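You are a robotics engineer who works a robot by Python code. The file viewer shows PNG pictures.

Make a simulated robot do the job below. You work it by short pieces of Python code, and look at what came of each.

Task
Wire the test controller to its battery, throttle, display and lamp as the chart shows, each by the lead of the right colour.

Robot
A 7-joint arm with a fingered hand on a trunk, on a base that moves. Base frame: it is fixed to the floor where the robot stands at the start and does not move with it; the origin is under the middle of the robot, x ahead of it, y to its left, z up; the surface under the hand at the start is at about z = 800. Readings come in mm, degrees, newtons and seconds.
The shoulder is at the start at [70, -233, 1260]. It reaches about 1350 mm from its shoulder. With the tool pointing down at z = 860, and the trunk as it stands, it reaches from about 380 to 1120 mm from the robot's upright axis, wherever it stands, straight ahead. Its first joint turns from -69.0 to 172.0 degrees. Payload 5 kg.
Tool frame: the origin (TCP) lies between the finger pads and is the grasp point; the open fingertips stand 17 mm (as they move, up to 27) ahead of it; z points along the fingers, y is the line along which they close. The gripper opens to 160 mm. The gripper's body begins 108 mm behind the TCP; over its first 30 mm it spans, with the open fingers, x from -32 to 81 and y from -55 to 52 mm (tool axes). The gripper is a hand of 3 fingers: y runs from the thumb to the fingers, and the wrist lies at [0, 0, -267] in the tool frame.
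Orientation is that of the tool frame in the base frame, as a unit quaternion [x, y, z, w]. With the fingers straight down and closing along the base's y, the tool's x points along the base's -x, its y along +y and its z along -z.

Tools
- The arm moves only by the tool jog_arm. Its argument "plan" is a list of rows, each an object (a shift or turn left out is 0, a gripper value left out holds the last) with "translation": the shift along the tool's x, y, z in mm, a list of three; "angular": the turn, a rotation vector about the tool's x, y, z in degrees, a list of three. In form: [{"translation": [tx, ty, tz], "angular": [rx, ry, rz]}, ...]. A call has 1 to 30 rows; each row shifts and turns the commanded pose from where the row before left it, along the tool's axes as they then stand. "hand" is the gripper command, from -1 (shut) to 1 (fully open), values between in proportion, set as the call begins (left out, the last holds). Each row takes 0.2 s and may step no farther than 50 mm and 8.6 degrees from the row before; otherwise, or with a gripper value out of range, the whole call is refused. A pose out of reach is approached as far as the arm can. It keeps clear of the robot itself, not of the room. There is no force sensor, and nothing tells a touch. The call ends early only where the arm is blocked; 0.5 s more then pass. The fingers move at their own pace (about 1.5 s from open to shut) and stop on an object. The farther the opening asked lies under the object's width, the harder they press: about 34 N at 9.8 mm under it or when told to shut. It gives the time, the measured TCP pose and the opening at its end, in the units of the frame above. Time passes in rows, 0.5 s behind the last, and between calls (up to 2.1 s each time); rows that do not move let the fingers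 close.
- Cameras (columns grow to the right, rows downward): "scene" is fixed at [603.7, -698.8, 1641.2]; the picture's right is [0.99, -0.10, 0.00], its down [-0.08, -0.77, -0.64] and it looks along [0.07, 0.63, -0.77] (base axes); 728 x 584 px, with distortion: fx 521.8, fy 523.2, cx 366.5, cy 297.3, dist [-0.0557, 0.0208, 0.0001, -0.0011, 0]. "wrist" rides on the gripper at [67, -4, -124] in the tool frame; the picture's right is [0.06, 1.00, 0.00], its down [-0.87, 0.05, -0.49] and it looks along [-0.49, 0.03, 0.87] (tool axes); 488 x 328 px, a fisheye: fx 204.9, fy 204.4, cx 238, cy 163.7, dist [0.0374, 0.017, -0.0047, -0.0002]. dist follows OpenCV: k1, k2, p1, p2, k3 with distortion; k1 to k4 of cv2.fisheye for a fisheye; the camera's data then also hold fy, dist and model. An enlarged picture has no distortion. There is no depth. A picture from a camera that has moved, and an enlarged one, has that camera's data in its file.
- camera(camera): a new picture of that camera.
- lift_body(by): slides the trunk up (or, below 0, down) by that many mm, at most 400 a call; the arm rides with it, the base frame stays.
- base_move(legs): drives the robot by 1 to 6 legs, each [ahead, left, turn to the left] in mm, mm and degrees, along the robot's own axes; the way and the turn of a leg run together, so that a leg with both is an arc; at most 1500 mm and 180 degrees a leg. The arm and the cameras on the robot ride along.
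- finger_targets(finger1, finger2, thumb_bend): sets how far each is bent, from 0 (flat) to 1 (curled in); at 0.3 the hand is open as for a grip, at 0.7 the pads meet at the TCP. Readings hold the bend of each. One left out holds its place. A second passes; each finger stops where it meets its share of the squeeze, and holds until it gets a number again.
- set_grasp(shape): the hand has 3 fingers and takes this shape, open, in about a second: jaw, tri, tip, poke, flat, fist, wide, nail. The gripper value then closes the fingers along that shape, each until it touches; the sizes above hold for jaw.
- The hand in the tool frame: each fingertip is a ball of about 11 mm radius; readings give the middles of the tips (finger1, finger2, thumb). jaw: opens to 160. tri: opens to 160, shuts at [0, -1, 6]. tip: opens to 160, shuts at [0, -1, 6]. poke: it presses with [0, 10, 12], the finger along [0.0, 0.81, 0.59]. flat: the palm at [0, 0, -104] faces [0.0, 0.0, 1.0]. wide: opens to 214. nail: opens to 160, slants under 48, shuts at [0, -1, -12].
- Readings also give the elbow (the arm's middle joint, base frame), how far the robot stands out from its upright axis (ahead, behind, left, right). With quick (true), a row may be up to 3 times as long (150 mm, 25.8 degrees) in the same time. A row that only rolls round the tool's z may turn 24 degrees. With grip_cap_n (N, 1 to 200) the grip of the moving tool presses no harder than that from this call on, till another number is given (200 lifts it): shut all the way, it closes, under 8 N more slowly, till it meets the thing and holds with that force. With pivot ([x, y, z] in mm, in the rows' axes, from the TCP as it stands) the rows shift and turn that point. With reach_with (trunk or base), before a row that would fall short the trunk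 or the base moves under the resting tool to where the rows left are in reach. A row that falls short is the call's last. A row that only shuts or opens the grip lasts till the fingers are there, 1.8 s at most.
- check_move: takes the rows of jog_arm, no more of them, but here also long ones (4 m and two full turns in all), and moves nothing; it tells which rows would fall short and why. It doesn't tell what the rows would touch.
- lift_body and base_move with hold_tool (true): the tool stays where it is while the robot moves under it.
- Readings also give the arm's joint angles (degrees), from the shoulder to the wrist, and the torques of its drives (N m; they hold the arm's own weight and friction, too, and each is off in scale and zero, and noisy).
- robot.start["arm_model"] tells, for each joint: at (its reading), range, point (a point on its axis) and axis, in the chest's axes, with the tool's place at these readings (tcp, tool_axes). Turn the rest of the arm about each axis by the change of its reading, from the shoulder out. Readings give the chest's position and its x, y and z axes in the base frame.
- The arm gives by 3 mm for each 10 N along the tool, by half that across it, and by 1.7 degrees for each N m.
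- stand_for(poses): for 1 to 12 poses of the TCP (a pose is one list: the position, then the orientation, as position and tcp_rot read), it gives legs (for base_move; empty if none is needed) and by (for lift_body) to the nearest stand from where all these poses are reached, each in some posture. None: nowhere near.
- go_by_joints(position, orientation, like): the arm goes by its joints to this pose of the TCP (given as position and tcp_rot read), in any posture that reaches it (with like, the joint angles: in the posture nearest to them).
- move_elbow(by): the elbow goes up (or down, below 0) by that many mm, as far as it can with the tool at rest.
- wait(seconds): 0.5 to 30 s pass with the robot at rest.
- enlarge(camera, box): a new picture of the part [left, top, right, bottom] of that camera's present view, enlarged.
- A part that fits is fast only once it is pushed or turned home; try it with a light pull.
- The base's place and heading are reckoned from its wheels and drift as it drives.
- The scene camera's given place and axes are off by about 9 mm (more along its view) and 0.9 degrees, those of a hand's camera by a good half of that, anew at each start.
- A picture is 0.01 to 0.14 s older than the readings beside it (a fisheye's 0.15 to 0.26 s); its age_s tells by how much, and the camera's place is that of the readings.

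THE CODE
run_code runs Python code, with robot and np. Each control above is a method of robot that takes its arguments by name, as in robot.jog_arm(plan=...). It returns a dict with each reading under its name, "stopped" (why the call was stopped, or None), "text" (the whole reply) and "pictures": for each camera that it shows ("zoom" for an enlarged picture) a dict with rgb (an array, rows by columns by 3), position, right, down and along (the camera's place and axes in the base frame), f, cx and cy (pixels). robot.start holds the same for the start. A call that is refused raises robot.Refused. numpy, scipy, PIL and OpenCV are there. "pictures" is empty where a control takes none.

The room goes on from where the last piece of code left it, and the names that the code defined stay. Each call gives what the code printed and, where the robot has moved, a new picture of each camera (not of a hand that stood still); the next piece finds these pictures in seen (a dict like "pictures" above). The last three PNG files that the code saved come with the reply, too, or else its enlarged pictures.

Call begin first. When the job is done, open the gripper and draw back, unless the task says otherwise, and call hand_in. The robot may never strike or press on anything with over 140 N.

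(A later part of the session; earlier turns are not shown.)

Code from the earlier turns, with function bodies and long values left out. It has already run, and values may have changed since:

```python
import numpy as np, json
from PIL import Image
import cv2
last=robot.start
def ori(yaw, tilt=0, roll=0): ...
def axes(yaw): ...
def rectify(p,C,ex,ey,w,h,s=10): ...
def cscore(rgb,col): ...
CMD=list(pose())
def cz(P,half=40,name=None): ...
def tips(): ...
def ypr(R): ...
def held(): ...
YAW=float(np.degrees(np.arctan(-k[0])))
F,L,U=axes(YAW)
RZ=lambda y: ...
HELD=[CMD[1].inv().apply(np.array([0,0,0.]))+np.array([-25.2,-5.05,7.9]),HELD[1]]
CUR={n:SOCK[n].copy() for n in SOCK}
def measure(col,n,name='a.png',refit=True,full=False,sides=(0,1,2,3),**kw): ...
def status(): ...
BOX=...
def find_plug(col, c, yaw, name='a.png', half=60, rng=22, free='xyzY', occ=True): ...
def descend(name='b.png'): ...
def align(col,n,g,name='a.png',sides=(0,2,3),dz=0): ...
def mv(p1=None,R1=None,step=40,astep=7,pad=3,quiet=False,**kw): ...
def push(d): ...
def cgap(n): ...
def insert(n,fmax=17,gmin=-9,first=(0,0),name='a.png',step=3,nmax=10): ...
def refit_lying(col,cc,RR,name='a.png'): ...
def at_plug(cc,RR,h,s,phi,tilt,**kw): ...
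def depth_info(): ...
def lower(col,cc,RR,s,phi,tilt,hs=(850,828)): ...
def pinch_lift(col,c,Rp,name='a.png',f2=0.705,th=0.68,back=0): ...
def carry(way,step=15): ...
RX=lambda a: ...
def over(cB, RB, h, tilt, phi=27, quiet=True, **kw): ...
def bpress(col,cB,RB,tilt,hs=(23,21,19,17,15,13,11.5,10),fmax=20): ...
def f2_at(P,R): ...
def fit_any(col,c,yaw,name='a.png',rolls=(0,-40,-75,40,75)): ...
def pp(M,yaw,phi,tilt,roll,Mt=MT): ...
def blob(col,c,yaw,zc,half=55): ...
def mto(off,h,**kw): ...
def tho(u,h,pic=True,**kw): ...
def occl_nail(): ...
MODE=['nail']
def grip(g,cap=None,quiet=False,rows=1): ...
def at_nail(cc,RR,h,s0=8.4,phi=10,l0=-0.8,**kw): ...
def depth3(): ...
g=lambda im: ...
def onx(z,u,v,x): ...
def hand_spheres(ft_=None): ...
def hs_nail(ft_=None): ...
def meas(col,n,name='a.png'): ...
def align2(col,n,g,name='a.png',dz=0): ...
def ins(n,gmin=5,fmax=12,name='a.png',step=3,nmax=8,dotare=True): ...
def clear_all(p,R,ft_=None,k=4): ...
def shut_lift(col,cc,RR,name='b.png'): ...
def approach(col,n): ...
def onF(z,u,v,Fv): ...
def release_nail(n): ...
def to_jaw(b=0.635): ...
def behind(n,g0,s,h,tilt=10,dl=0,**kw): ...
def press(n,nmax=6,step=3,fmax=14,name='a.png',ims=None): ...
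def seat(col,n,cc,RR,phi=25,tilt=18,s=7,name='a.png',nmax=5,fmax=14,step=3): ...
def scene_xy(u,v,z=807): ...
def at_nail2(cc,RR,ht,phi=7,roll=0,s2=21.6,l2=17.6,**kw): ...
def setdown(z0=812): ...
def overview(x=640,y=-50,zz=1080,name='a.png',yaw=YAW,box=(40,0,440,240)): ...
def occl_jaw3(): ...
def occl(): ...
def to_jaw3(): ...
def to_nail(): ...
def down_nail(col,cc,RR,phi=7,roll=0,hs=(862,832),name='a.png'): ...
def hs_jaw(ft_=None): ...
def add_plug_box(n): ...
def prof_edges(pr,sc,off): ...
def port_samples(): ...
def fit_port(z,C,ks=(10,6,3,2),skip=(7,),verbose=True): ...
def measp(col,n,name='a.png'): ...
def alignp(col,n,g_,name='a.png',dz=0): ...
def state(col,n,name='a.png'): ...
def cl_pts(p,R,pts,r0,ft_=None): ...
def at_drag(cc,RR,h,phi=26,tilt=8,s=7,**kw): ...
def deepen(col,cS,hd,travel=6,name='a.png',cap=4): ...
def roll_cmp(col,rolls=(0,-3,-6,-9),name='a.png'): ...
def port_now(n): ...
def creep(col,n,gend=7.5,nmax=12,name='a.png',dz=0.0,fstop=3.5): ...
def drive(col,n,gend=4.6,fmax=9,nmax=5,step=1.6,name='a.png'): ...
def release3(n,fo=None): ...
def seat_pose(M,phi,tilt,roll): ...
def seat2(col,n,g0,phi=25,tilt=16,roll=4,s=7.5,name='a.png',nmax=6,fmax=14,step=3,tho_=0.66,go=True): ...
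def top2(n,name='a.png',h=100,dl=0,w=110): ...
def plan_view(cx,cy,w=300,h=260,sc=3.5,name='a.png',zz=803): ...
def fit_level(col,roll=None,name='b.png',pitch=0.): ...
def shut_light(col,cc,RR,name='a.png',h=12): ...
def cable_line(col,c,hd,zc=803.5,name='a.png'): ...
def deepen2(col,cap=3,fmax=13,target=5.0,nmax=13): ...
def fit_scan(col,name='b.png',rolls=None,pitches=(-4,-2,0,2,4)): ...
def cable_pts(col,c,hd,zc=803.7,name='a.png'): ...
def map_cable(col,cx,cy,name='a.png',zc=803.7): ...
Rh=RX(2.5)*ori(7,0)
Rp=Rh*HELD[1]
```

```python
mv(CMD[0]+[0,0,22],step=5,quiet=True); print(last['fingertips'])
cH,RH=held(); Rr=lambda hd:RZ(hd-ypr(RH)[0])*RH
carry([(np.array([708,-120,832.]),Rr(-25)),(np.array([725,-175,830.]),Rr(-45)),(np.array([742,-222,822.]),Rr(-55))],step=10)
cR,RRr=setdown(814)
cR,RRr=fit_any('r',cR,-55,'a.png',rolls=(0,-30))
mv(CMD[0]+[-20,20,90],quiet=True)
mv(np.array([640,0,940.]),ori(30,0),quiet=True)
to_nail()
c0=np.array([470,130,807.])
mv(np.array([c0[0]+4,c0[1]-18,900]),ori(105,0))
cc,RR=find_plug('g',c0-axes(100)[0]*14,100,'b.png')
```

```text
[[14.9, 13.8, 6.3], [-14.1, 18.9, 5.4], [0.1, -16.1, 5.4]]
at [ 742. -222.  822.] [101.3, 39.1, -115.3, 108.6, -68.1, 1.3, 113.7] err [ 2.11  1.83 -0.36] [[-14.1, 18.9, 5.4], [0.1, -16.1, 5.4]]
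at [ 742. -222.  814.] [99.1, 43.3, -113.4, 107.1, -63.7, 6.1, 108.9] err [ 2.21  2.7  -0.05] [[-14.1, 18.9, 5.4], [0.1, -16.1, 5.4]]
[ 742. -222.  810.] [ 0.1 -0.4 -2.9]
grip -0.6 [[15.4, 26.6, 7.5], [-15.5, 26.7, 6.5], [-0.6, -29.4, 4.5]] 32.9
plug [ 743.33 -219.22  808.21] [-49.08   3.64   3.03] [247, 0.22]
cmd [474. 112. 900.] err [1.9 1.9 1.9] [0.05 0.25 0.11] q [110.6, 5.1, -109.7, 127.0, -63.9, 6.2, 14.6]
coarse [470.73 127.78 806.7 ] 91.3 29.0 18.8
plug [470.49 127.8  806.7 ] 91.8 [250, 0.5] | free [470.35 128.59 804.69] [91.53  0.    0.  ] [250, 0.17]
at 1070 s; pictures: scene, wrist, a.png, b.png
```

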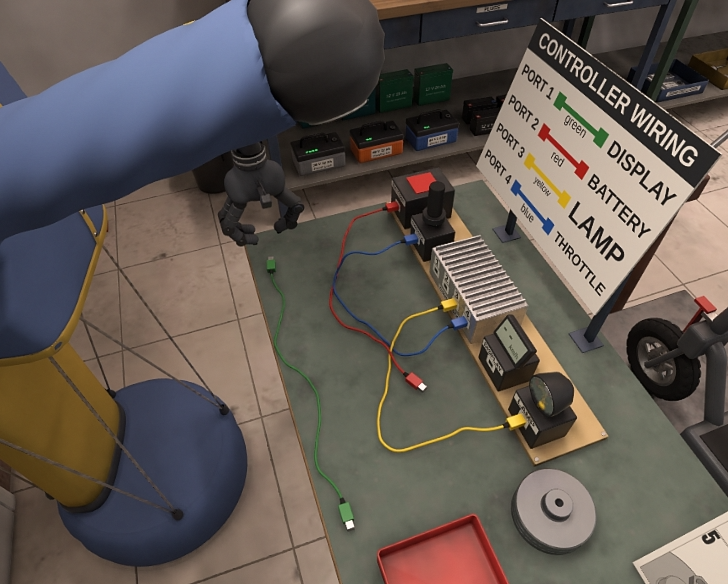

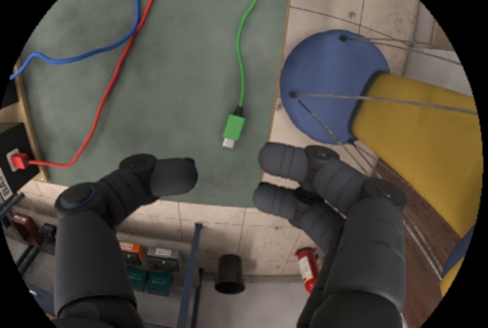

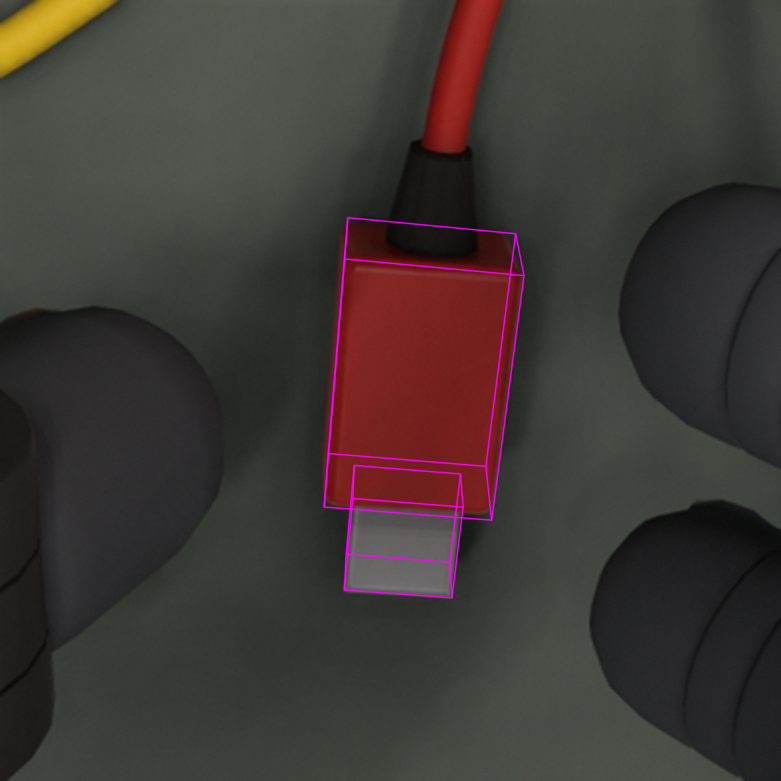

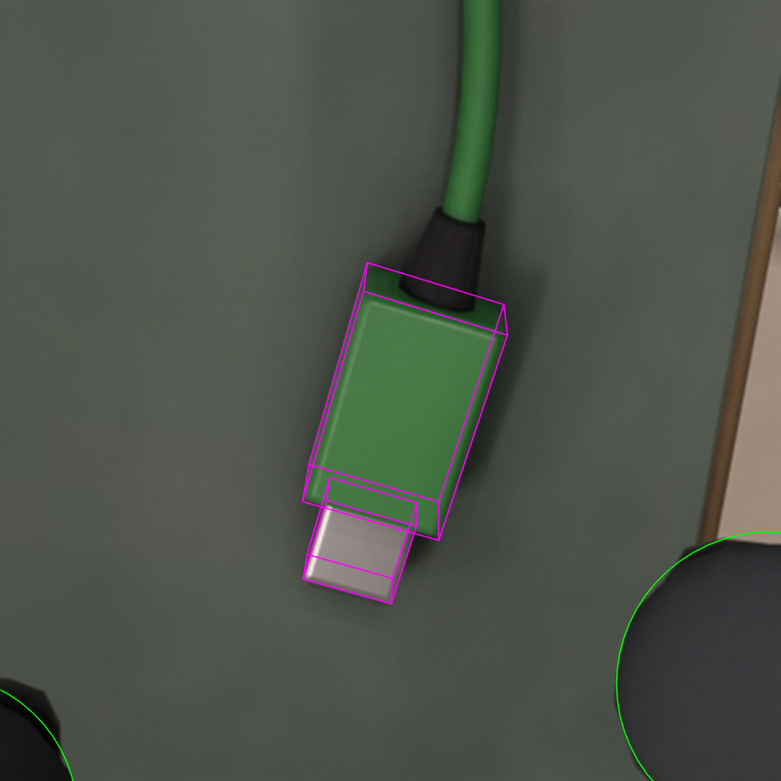

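```python
at_nail2.__defaults__=(7,0,21.7,17.6)
cc,RR=down_nail('g',cc,RR,roll=0,name='b.png')
t=RR.inv().apply(tips()-cc)
assert abs(t[1,0]+28-20.5)<2.5 and abs(t[1,1]+t[2,1])<5
shut_lift('g',cc,RR,None)
fit_level('g',name='a.png')
```

```text
plug [470.26 127.23 805.22] [91.54  0.71 -0.18] [249, 0.11]
plug [470.53 127.73 806.51] [91.47  0.74 -0.35] [250, 0.1]
plug [470.57 126.78 807.05] [91.42  0.76 -0.41] [251, 0.12]
plug [470.71 127.51 807.21] [91.38  0.9  -0.41] [252, 0.11]
814.0 801.8 [ 0.6 -0.1  0.7]
813.0 802.8 [0.3 0.  0.3]
812.0 800.6 [ 0.2 -0.2  0.6]
811.0 799.2 [ 0.6 -0.3 -0.8]
810.0 798.3 [ 0.4 -0.   1.9]
809.0 798.2 [-0.  -0.7 -1.3]
808.0 798.1 [ 2.  -0.5 -4.9]
plug [470.49 127.31 806.42] [91.34  0.95 -0.38] [252, 0.12]
tips s [-8.9 20.9 12.1] lat [ 23.4  26.1 -24. ] below top [5.4 5.  4.1]
grip -1 [[15.0, 17.3, -11.6], [-14.5, 17.1, -11.2], [-0.1, -19.1, -12.8]] 15.1
[[15.0, 15.6, -12.4], [-14.7, 15.5, -12.3], [0.1, -19.5, -14.1]] [ 0.3  0.1 -2. ]
plug [470.95 127.29 806.98] [88.48  0.48 -0.97] [128, 0.14]
grip -1 [[14.8, 13.4, -11.8], [-14.7, 15.5, -12.3], [0.4, -17.8, -14.6]] 11.2
[[14.8, 13.4, -11.8], [-14.7, 15.5, -12.3], [-0.2, -19.3, -14.5]]
plug [470.57 127.24 830.98] [89.19  0.49 -0.96] [124, 0.22] in tool [-18.86  -3.26 -10.58]
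plug [470.57 127.57 830.63] [89.1  -0.02 -1.06] [168, 0.16, 0.02, 0.22, 0.08] in tool [-19.2   -3.31 -10.23]
   f1/f2/th: s [-8.2 20.5 11.8] lat [ 11.   17.8 -18.9] below top [4.7 4.1 2.6] plug ypr [89.1  -0.02 -1.06] hand ypr [98.38  0.    0.  ]
1 [170, 0.43, -0.01, 0.08, 0.18] [-19.11  -3.08 -10.49] -8.71
0 [170, 0.34, -0.02, 0.13, 0.13] [-18.98  -3.15 -10.62] -8.94
-1 [169, 0.17, -0.01, 0.22, 0.07] [-19.04  -3.25 -10.53] -9.26
-2 [168, 0.29, 0.01, 0.27, 0.06] [-19.08  -3.3  -10.45] -9.57
-3 [168, 0.38, 0.0, 0.28, 0.06] [-18.96  -3.32 -10.58] -9.91
-4 [167, 0.52, 0.0, 0.3, 0.06] [-18.88  -3.35 -10.65] -10.22
-5 [166, 0.63, 0.0, 0.34, 0.05] [-18.83  -3.39 -10.7 ] -10.54
-6 [158, 0.72, -0.02, 0.36, 0.05] [-18.73  -3.43 -10.83] -10.86
roll -1
   f1/f2/th: s [-8.1 20.7 12. ] lat [ 11.   17.8 -18.9] below top [5.  4.4 2.9] plug ypr [89.11  0.   -1.  ] hand ypr [98.38  0.    0.  ]
at 1088 s; pictures: scene, wrist, b.png, a.png
```

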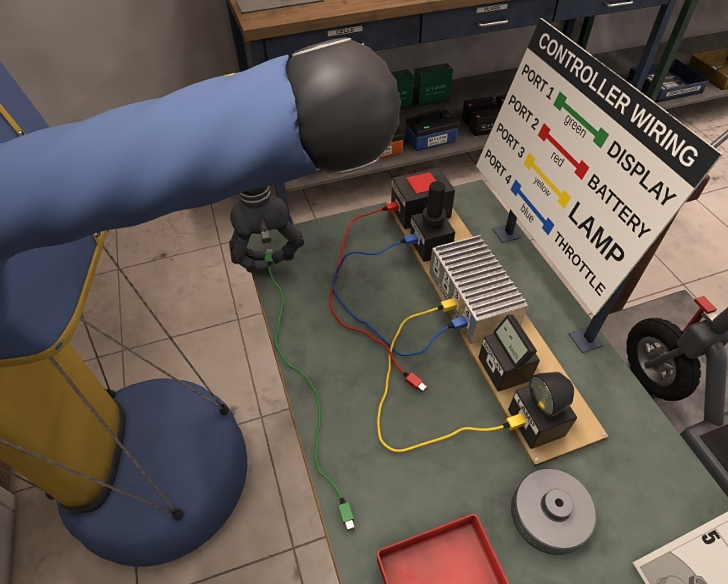

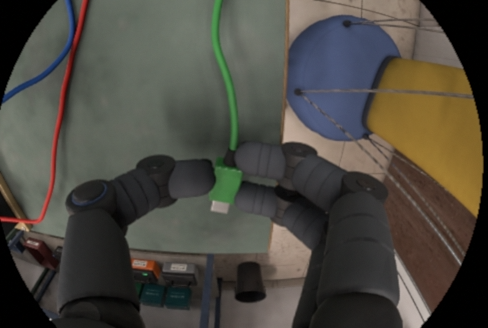

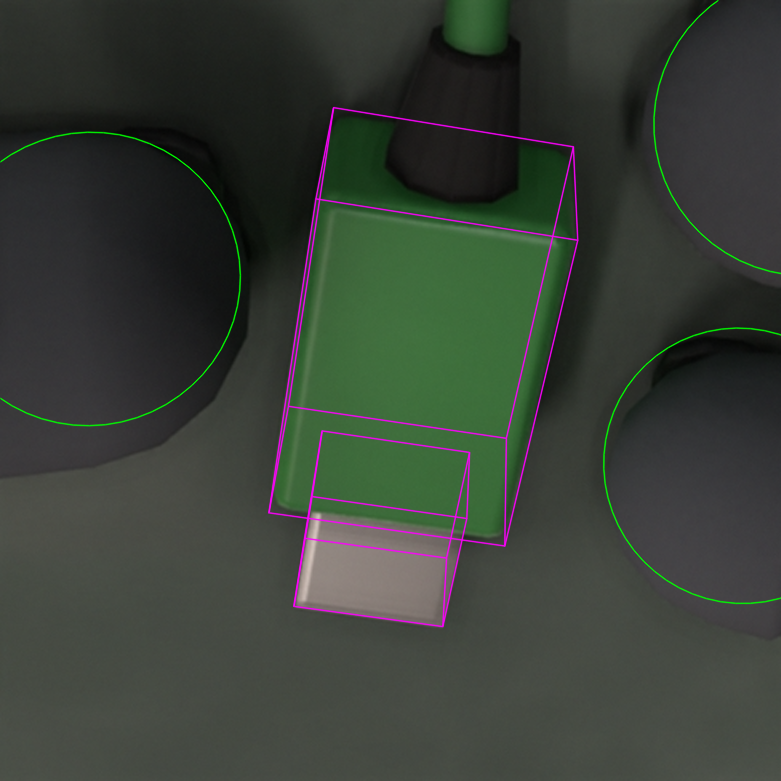

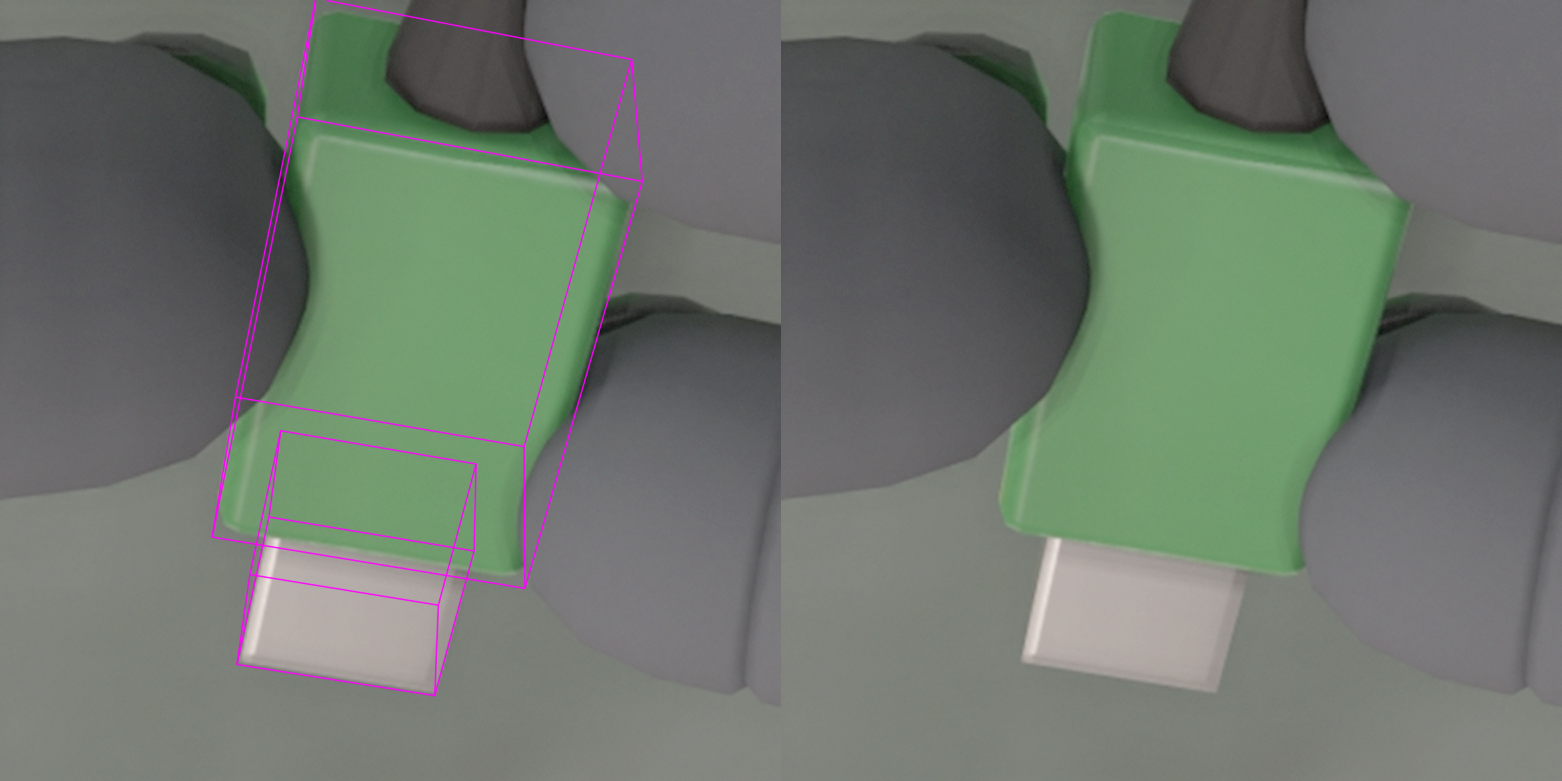

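```python
import inspect
print(status())
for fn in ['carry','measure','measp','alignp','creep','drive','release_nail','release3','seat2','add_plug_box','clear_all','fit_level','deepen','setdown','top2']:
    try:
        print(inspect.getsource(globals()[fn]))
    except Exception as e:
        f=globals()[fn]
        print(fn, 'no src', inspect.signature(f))
print(CUR)
```

```text
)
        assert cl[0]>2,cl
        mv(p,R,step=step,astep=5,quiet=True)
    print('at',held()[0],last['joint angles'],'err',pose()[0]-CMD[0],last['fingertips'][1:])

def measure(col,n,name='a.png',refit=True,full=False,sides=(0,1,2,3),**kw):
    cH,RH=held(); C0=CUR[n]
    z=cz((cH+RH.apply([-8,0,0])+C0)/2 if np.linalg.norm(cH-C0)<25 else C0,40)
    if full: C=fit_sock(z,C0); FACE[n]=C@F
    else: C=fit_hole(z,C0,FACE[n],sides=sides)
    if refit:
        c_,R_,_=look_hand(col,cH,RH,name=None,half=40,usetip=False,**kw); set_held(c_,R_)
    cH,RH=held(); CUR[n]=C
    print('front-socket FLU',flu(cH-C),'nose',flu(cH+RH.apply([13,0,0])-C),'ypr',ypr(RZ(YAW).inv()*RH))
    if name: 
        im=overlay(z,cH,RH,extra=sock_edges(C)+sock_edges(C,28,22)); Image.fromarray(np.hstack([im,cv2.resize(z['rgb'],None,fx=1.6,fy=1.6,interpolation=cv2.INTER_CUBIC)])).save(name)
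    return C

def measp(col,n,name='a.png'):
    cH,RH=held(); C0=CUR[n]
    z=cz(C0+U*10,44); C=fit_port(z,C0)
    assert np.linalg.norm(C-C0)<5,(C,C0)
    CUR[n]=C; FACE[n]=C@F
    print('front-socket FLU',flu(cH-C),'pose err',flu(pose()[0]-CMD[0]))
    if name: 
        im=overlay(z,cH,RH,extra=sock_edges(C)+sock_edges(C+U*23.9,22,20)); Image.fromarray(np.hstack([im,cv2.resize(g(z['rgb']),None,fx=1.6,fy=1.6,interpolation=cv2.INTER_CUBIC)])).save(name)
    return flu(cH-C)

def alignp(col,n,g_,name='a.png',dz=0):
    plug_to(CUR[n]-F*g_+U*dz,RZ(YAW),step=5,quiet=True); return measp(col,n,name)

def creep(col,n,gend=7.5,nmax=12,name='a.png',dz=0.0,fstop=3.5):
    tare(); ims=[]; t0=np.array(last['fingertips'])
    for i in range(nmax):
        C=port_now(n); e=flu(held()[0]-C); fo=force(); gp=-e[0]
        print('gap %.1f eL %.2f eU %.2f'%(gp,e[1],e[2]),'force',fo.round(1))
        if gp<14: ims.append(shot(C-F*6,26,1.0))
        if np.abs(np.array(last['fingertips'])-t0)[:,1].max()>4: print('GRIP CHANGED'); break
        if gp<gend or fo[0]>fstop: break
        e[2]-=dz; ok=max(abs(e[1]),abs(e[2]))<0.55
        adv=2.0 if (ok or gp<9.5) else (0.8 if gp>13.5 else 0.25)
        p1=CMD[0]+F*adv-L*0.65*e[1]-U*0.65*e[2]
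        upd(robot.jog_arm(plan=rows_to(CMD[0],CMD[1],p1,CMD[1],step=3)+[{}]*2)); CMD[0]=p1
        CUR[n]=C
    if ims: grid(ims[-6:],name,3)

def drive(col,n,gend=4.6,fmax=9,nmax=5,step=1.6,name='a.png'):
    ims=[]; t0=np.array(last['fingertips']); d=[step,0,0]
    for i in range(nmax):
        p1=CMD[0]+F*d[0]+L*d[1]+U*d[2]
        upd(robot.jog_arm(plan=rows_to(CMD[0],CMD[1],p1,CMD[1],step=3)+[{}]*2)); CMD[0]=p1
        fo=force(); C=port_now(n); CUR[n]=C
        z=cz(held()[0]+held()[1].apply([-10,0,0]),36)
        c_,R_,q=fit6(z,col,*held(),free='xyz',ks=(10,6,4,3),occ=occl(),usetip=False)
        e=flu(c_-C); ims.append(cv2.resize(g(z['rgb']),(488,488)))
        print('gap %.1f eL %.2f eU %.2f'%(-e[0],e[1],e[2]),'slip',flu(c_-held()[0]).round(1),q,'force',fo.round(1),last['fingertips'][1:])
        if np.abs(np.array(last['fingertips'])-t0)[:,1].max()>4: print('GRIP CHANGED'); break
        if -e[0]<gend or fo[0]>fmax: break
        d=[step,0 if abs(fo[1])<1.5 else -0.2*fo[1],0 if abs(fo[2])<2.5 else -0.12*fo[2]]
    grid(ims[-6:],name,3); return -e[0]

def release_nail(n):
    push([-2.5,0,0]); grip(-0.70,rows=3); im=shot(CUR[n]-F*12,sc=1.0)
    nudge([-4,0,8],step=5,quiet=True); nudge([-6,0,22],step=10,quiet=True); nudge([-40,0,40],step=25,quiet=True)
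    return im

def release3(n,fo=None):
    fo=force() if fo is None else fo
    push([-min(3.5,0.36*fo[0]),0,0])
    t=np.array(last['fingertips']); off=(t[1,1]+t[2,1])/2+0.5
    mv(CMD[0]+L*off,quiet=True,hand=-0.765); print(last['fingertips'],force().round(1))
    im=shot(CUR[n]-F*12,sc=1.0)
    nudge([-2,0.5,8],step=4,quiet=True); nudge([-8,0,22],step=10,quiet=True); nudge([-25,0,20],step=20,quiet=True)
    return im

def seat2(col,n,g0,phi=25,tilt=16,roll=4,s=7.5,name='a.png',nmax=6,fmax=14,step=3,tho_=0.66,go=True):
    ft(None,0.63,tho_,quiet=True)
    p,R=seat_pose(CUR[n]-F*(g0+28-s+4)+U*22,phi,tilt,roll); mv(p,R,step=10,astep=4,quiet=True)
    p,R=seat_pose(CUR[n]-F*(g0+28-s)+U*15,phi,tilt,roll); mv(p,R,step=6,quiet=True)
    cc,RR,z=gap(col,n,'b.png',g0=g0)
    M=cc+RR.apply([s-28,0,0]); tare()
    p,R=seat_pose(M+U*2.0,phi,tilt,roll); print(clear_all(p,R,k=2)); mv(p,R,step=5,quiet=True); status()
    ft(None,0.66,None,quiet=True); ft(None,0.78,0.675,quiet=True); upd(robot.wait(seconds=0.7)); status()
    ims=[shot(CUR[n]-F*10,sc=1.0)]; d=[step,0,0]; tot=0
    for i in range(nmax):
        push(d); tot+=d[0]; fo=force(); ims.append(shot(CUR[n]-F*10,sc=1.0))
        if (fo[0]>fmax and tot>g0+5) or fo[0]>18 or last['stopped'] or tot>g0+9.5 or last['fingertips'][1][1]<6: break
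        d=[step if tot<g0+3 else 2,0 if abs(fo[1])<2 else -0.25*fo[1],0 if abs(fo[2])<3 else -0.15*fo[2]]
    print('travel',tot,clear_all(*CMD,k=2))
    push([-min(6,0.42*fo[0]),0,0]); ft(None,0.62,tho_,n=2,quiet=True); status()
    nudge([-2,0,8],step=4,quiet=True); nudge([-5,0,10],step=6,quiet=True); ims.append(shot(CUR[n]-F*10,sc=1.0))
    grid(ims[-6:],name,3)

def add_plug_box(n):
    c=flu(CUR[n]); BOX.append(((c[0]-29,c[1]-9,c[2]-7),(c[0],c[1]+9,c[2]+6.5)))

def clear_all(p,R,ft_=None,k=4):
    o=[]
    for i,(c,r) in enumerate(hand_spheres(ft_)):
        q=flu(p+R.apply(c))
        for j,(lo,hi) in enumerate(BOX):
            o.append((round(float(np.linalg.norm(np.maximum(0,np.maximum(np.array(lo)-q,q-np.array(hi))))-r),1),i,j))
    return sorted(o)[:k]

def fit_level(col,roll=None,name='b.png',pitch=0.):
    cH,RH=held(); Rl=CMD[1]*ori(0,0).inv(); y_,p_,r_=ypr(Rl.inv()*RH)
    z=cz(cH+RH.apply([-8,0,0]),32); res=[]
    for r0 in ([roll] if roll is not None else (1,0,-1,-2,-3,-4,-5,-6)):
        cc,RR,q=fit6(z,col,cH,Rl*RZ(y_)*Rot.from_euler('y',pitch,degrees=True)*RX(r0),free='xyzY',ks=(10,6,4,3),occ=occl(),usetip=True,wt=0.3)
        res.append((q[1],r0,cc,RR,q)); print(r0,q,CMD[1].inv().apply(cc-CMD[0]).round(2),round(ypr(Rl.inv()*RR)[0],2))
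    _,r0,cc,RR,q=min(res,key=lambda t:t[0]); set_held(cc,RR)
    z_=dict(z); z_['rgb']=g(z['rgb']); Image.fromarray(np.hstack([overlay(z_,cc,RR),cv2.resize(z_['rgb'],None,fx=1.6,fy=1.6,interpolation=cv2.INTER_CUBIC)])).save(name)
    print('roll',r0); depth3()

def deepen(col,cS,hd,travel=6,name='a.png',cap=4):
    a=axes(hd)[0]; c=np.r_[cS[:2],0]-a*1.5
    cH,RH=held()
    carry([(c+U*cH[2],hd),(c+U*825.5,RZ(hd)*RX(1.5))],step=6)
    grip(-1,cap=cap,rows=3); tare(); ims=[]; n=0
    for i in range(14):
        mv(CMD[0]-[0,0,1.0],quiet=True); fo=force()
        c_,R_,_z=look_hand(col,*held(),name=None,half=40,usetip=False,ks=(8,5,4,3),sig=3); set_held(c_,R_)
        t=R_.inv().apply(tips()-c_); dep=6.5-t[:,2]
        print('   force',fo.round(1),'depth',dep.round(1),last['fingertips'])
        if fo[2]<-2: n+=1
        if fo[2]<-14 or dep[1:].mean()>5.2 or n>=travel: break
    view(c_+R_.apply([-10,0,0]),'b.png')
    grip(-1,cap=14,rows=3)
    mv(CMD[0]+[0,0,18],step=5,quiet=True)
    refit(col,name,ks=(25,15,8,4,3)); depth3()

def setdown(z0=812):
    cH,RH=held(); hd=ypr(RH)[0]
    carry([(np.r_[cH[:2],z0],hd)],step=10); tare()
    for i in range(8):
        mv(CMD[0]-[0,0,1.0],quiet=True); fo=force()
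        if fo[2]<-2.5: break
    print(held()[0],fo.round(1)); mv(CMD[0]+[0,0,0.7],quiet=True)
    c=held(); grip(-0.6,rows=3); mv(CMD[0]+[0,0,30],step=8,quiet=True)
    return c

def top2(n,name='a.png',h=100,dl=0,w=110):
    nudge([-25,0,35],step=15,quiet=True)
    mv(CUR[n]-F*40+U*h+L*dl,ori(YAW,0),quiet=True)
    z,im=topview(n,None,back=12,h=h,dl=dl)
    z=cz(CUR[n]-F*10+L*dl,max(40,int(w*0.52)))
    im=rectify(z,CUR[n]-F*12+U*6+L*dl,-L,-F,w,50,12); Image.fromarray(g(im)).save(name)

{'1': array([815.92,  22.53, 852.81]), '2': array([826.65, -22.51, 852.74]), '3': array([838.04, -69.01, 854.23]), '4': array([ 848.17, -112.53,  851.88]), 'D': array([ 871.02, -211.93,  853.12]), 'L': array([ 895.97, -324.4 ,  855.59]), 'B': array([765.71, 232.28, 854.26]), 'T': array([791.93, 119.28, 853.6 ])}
at 1088 s; pictures: none, as the robot has not moved
```

```python
status(); print(held()[0], ypr(held()[1]), BOX, MODE)
s=robot.camera(camera='scene')['pictures']['scene']; Image.fromarray(cv2.resize(s['rgb'],None,fx=2,fy=2,interpolation=cv2.INTER_CUBIC)).save('a.png')
s=robot.camera(camera='wrist')['pictures']['wrist']; Image.fromarray(cv2.resize(s['rgb'],None,fx=2,fy=2,interpolation=cv2.INTER_CUBIC)).save('b.png')
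```

```text
   err FLU [0.98 1.52 2.7 ] force FLU [ 0.4 -0.1 -0.2] tips [[-14.7, 15.5, -12.3], [-0.2, -19.3, -14.5]]
[470.53 127.41 830.93] [89.11  0.   -1.  ] [((799.5, -331, 800), (900, -137, 891)), ((805, -328, 800), (900, -140, 904)), ((799.5, -96, 800), (865, -29, 881)), ((811, -82, 800), (850, -43, 965)), ((798.5, 6, 800), (900, 96, 903)), ((799.5, -441, 800), (860, -369, 881)), ((806, -441, 800), (860, -369, 938)), ((799.5, -555, 800), (865, -488, 881)), ((800, -550, 885), (860, -492, 942)), ((793, -585, 800), (935, 115, 812)), ((np.float64(771.0699999999999), np.float64(-312.21241727247724), np.float64(844.8799663209088)), (np.float64(800.0699999999999), np.float64(-294.21241727247724), np.float64(858.3799663209088))), ((np.float64(769.2463226485644), np.float64(-73.6835302355008), np.float64(846.5982629729895)), (np.float64(798.2463226485644), np.float64(-55.6835302355008), np.float64(860.0982629729895))), ((np.float64(769.5219234825565), np.float64(42.316783839981554), np.float64(847.2554840552654)), (np.float64(798.5219234825565), np.float64(60.316783839981554), np.float64(860.7554840552654))), ((np.float64(771.1464497004494), np.float64(-267.53039661814637), np.float64(847.2274408921008)), (np.float64(800.1464497004494), np.float64(-249.53039661814637), np.float64(860.7274408921008))), ((np.float64(769.2357618567187), np.float64(-529.4009030518453), np.float64(848.5872897753226)), (np.float64(798.2357618567187), np.float64(-511.40090305184526), np.float64(862.0872897753226)))] ['nail']
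at 1092 s; pictures: a.png, b.png
```

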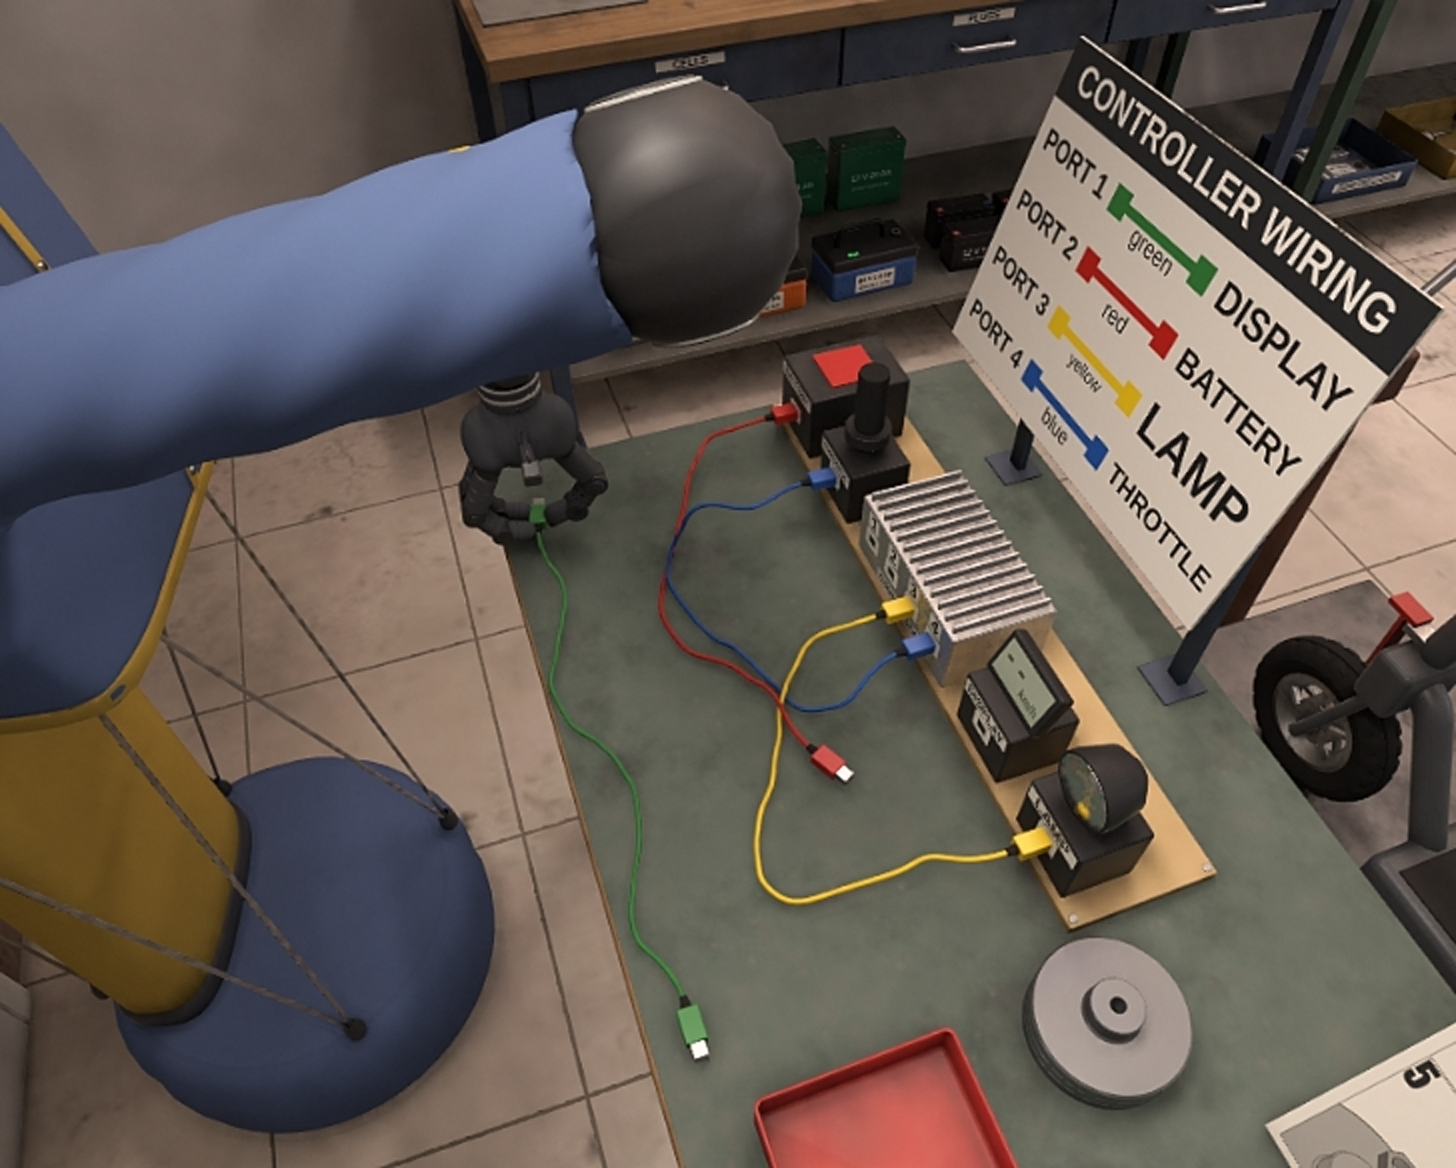

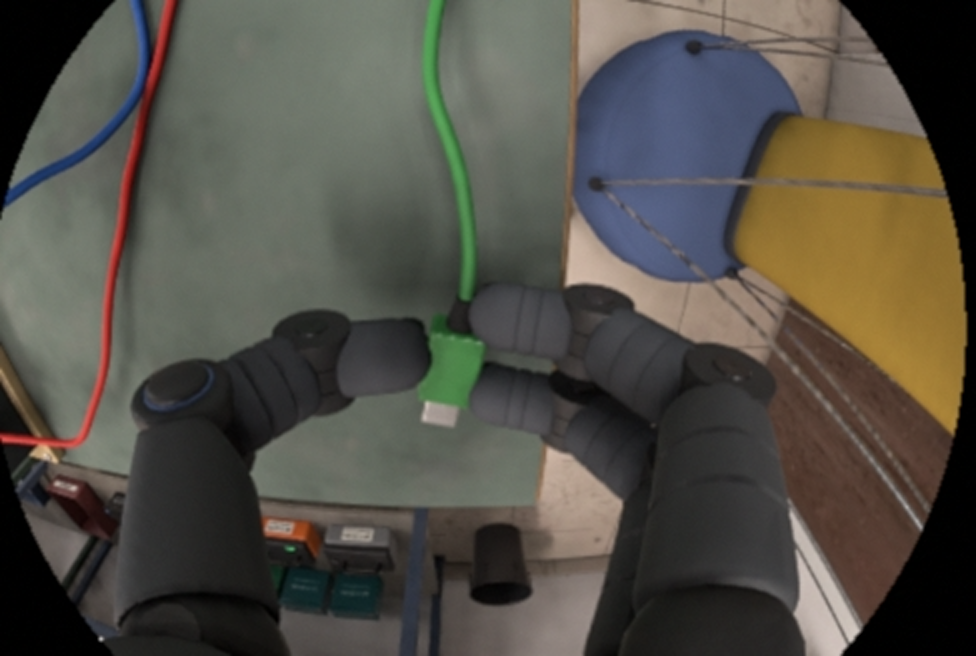

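```python
carry([((480,120,875),85),((540,100,905),65),((620,60,915),42)],step=13)
s=robot.camera(camera='scene')['pictures']['scene']; Image.fromarray(cv2.resize(s['rgb'],None,fx=2,fy=2,interpolation=cv2.INTER_CUBIC)).save('a.png')
status()
```

```text
at [620.  60. 915.] [108.8, 15.9, -111.8, 117.2, -66.3, 9.0, 48.0] err [1.37 2.78 0.72] [[-14.7, 15.5, -12.3], [-0.2, -19.3, -14.5]]
   err FLU [1.97 2.4  0.72] force FLU [ 1.  -0.2  5.6] tips [[-14.7, 15.5, -12.3], [-0.2, -19.3, -14.5]]
at 1100 s; pictures: scene, wrist, a.png
```

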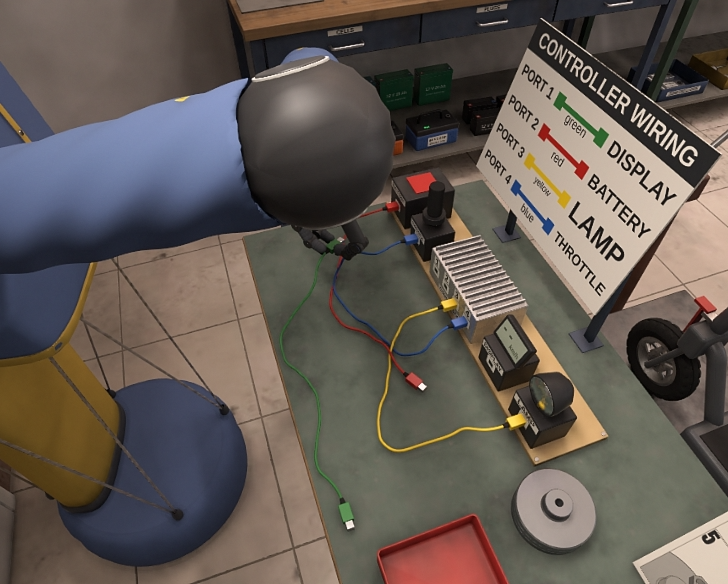

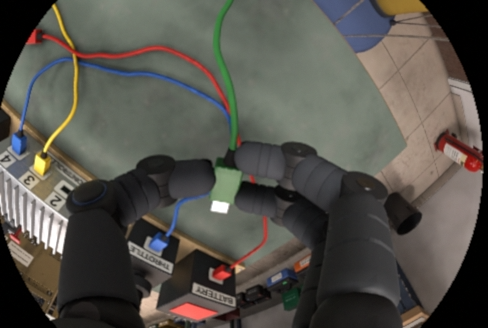

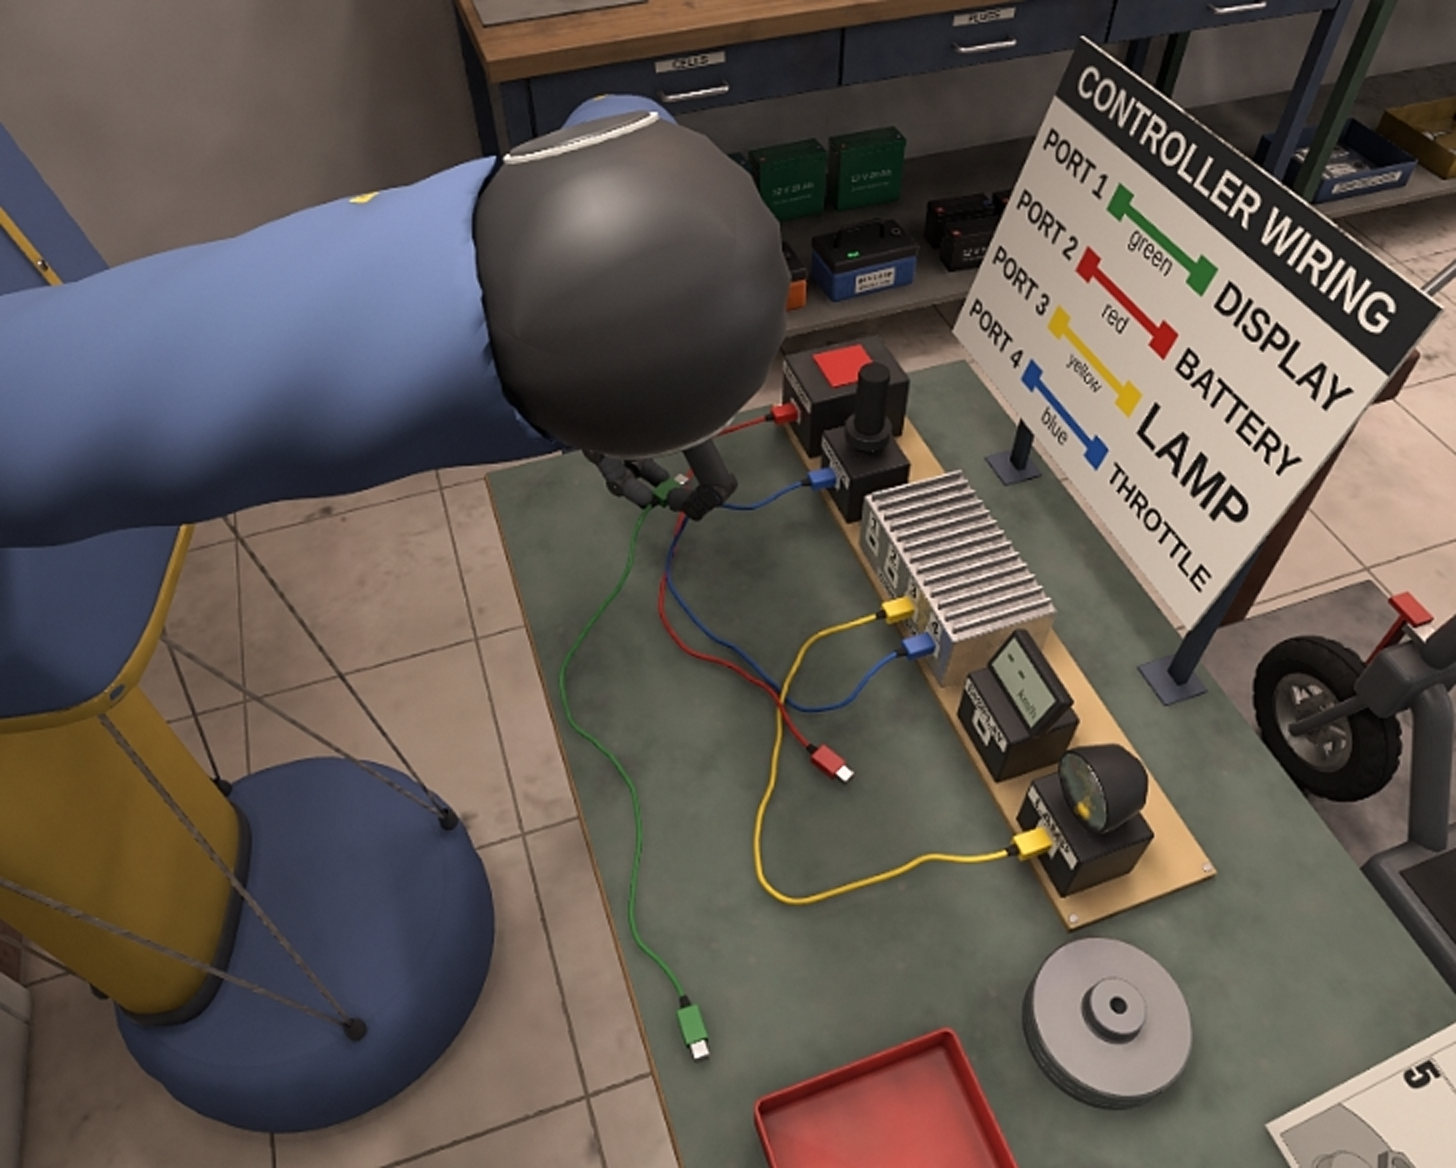

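```python
for gp in (50,28,16,10,7,5):
    Rt=RZ(YAW)*HELD[1].inv(); p=CUR['1']-F*gp-Rt.apply(HELD[0]); print(gp,clear_all(p,Rt,k=4))
carry([((700,15,900),24),(CUR['1']-F*75+U*18,YAW),(CUR['1']-F*50,YAW)],step=12)
measure('g','1','a.png',refit=False,full=True)
fit_level('g')
```

```text
50 [(37.2, 3, 13), (39.1, 5, 13), (39.7, 5, 0), (41.4, 2, 13)]
28 [(18.5, 5, 0), (22.0, 5, 1), (24.0, 13, 0), (24.2, 3, 0)]
16 [(7.7, 5, 0), (10.0, 5, 1), (12.0, 13, 0), (12.2, 3, 0)]
10 [(2.9, 5, 0), (4.0, 5, 1), (6.0, 13, 0), (6.2, 3, 0)]
7 [(0.9, 5, 0), (1.0, 5, 1), (3.0, 13, 0), (3.2, 3, 0)]
5 [(-1.0, 5, 1), (-0.3, 5, 0), (1.0, 13, 0), (1.2, 3, 0)]
at [767.24  11.12 852.81] [102.6, 17.2, -115.3, 98.7, -66.0, 9.1, 58.0] err [2.44 2.58 0.41] [[-14.7, 15.5, -12.3], [-0.2, -19.3, -14.5]]
sock [814.26  18.63 853.97] [(29, -0.12), (29, -0.13), (41, 0.1), (41, 0.1), (15, 0.83), (15, 0.95), (23, 1.19), (23, 0.57)]
front-socket FLU [-47.49   3.42  -1.16] nose [-34.49   3.42  -1.16] ypr [-0.  0. -0.]
1 [172, 0.41, -0.41, -0.4, -0.09] [-19.09  -2.68 -10.76] -7.89
0 [172, 0.36, -0.39, -0.22, 0.41] [-19.13  -2.86 -10.67] -8.27
-1 [169, 0.45, -0.36, -0.11, 0.4] [-19.24  -2.98 -10.49] -8.55
-2 [168, 0.58, -0.35, -0.01, 0.33] [-19.16  -3.06 -10.55] -8.98
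-3 [168, 0.79, -0.34, 0.06, 0.27] [-19.08  -3.13 -10.61] -9.4
-4 [168, 1.21, -0.33, 0.18, 0.17] [-19.05  -3.25 -10.6 ] -9.88
-5 [166, 1.14, -0.3, 0.28, 0.11] [-19.05  -3.34 -10.55] -10.27
-6 [164, 0.99, -0.27, 0.33, 0.08] [-19.02  -3.4  -10.54] -10.61
roll 0
   f1/f2/th: s [-7.9 21.  11.6] lat [ 11.2  17.5 -19. ] below top [5.4 4.9 2.7] plug ypr [14.2  -0.02  1.  ] hand ypr [22.46 -0.16  0.99]
at 1108 s; pictures: scene, wrist, a.png, b.png
```

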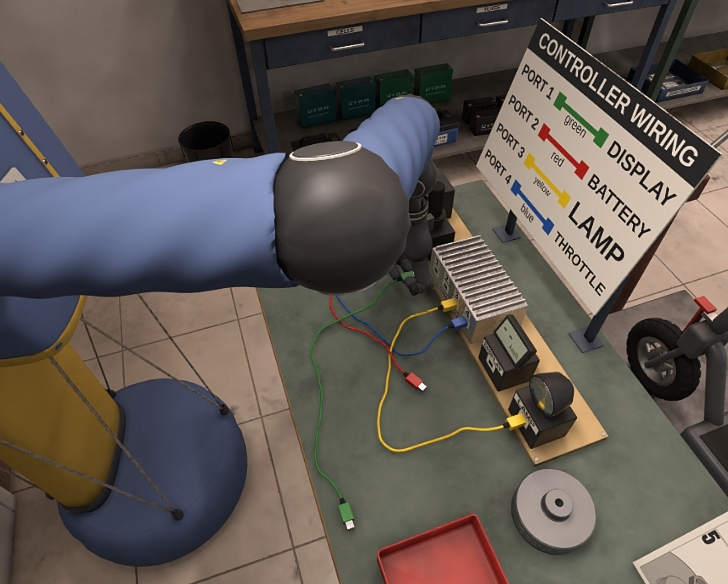

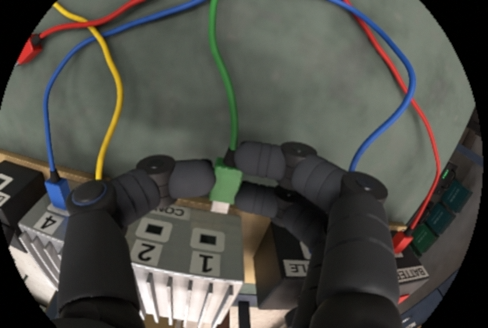

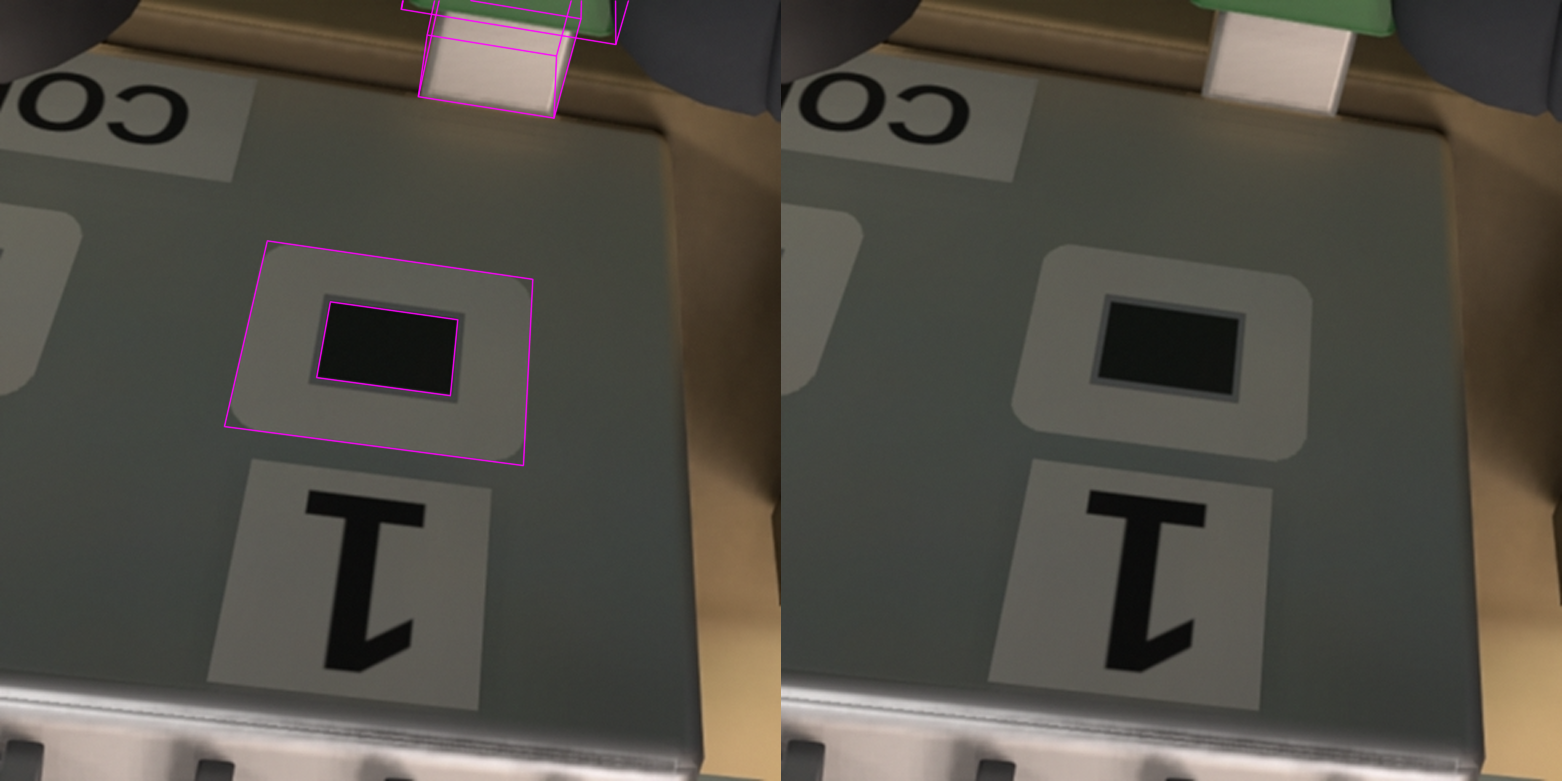

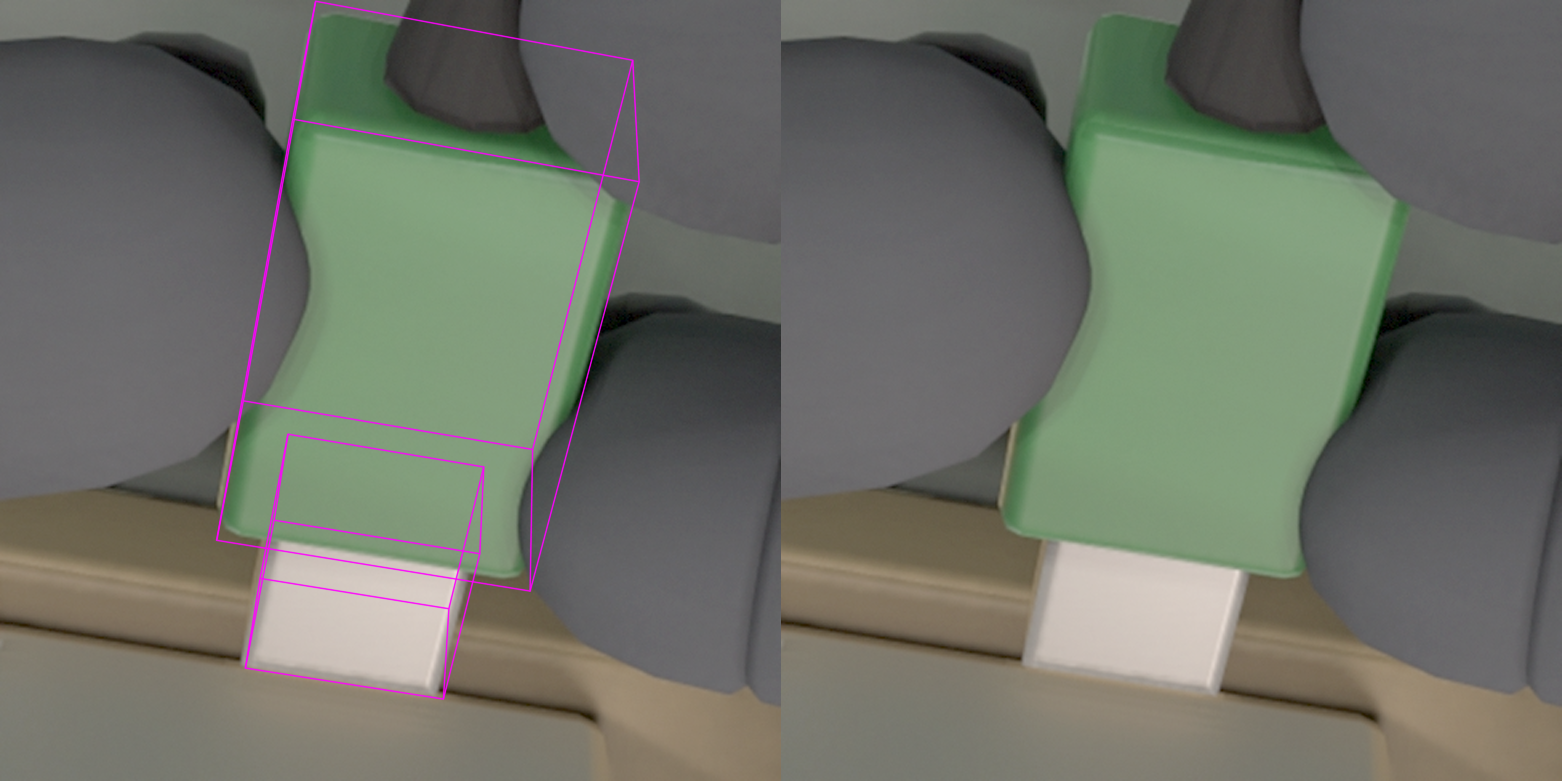

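```python
alignp('g','1',28,None); alignp('g','1',21,None); alignp('g','1',16.5,'a.png')
for gp in (10,7,5):
    Rt=RZ(YAW)*HELD[1].inv(); p=CUR['1']-F*gp-Rt.apply(HELD[0]); print(gp,clear_all(p,Rt,k=4))
```

```text
port [ 797.93 -167.44  854.63] pitch -1.3 [(4, -1.02), (34, 0.12), (32, -0.08), (22, 0.01), (11, 0.1), (12, -0.33)]
front-socket FLU [-28.93  -0.33  -0.66] pose err [1.3  2.68 0.69]
port [ 796.37 -167.81  854.98] pitch 3.86 [(21, -0.22), (27, 0.27), (32, -1.99), (40, -2.56), (15, 1.69), (15, -0.71), (23, -0.09)]
front-socket FLU [-19.43   0.37  -0.35] pose err [ 1.6   3.7  -0.66]
port [ 797.   -168.43  853.8 ] pitch 0.21 [(26, -0.18), (24, 0.19), (24, 0.15), (40, 0.16), (10, 0.51), (15, -0.54), (23, 0.17)]
front-socket FLU [-17.13   0.63   1.18] pose err [ 3.25  3.92 -1.11]
10 [(6.9, 5, 0), (7.7, 5, 1), (8.2, 13, 0), (9.2, 14, 0)]
7 [(4.7, 5, 0), (4.7, 5, 1), (5.2, 13, 0), (6.2, 14, 0)]
5 [(2.7, 5, 1), (3.2, 13, 0), (3.4, 5, 0), (4.2, 14, 0)]
at 1111 s; pictures: scene, wrist, a.png
```

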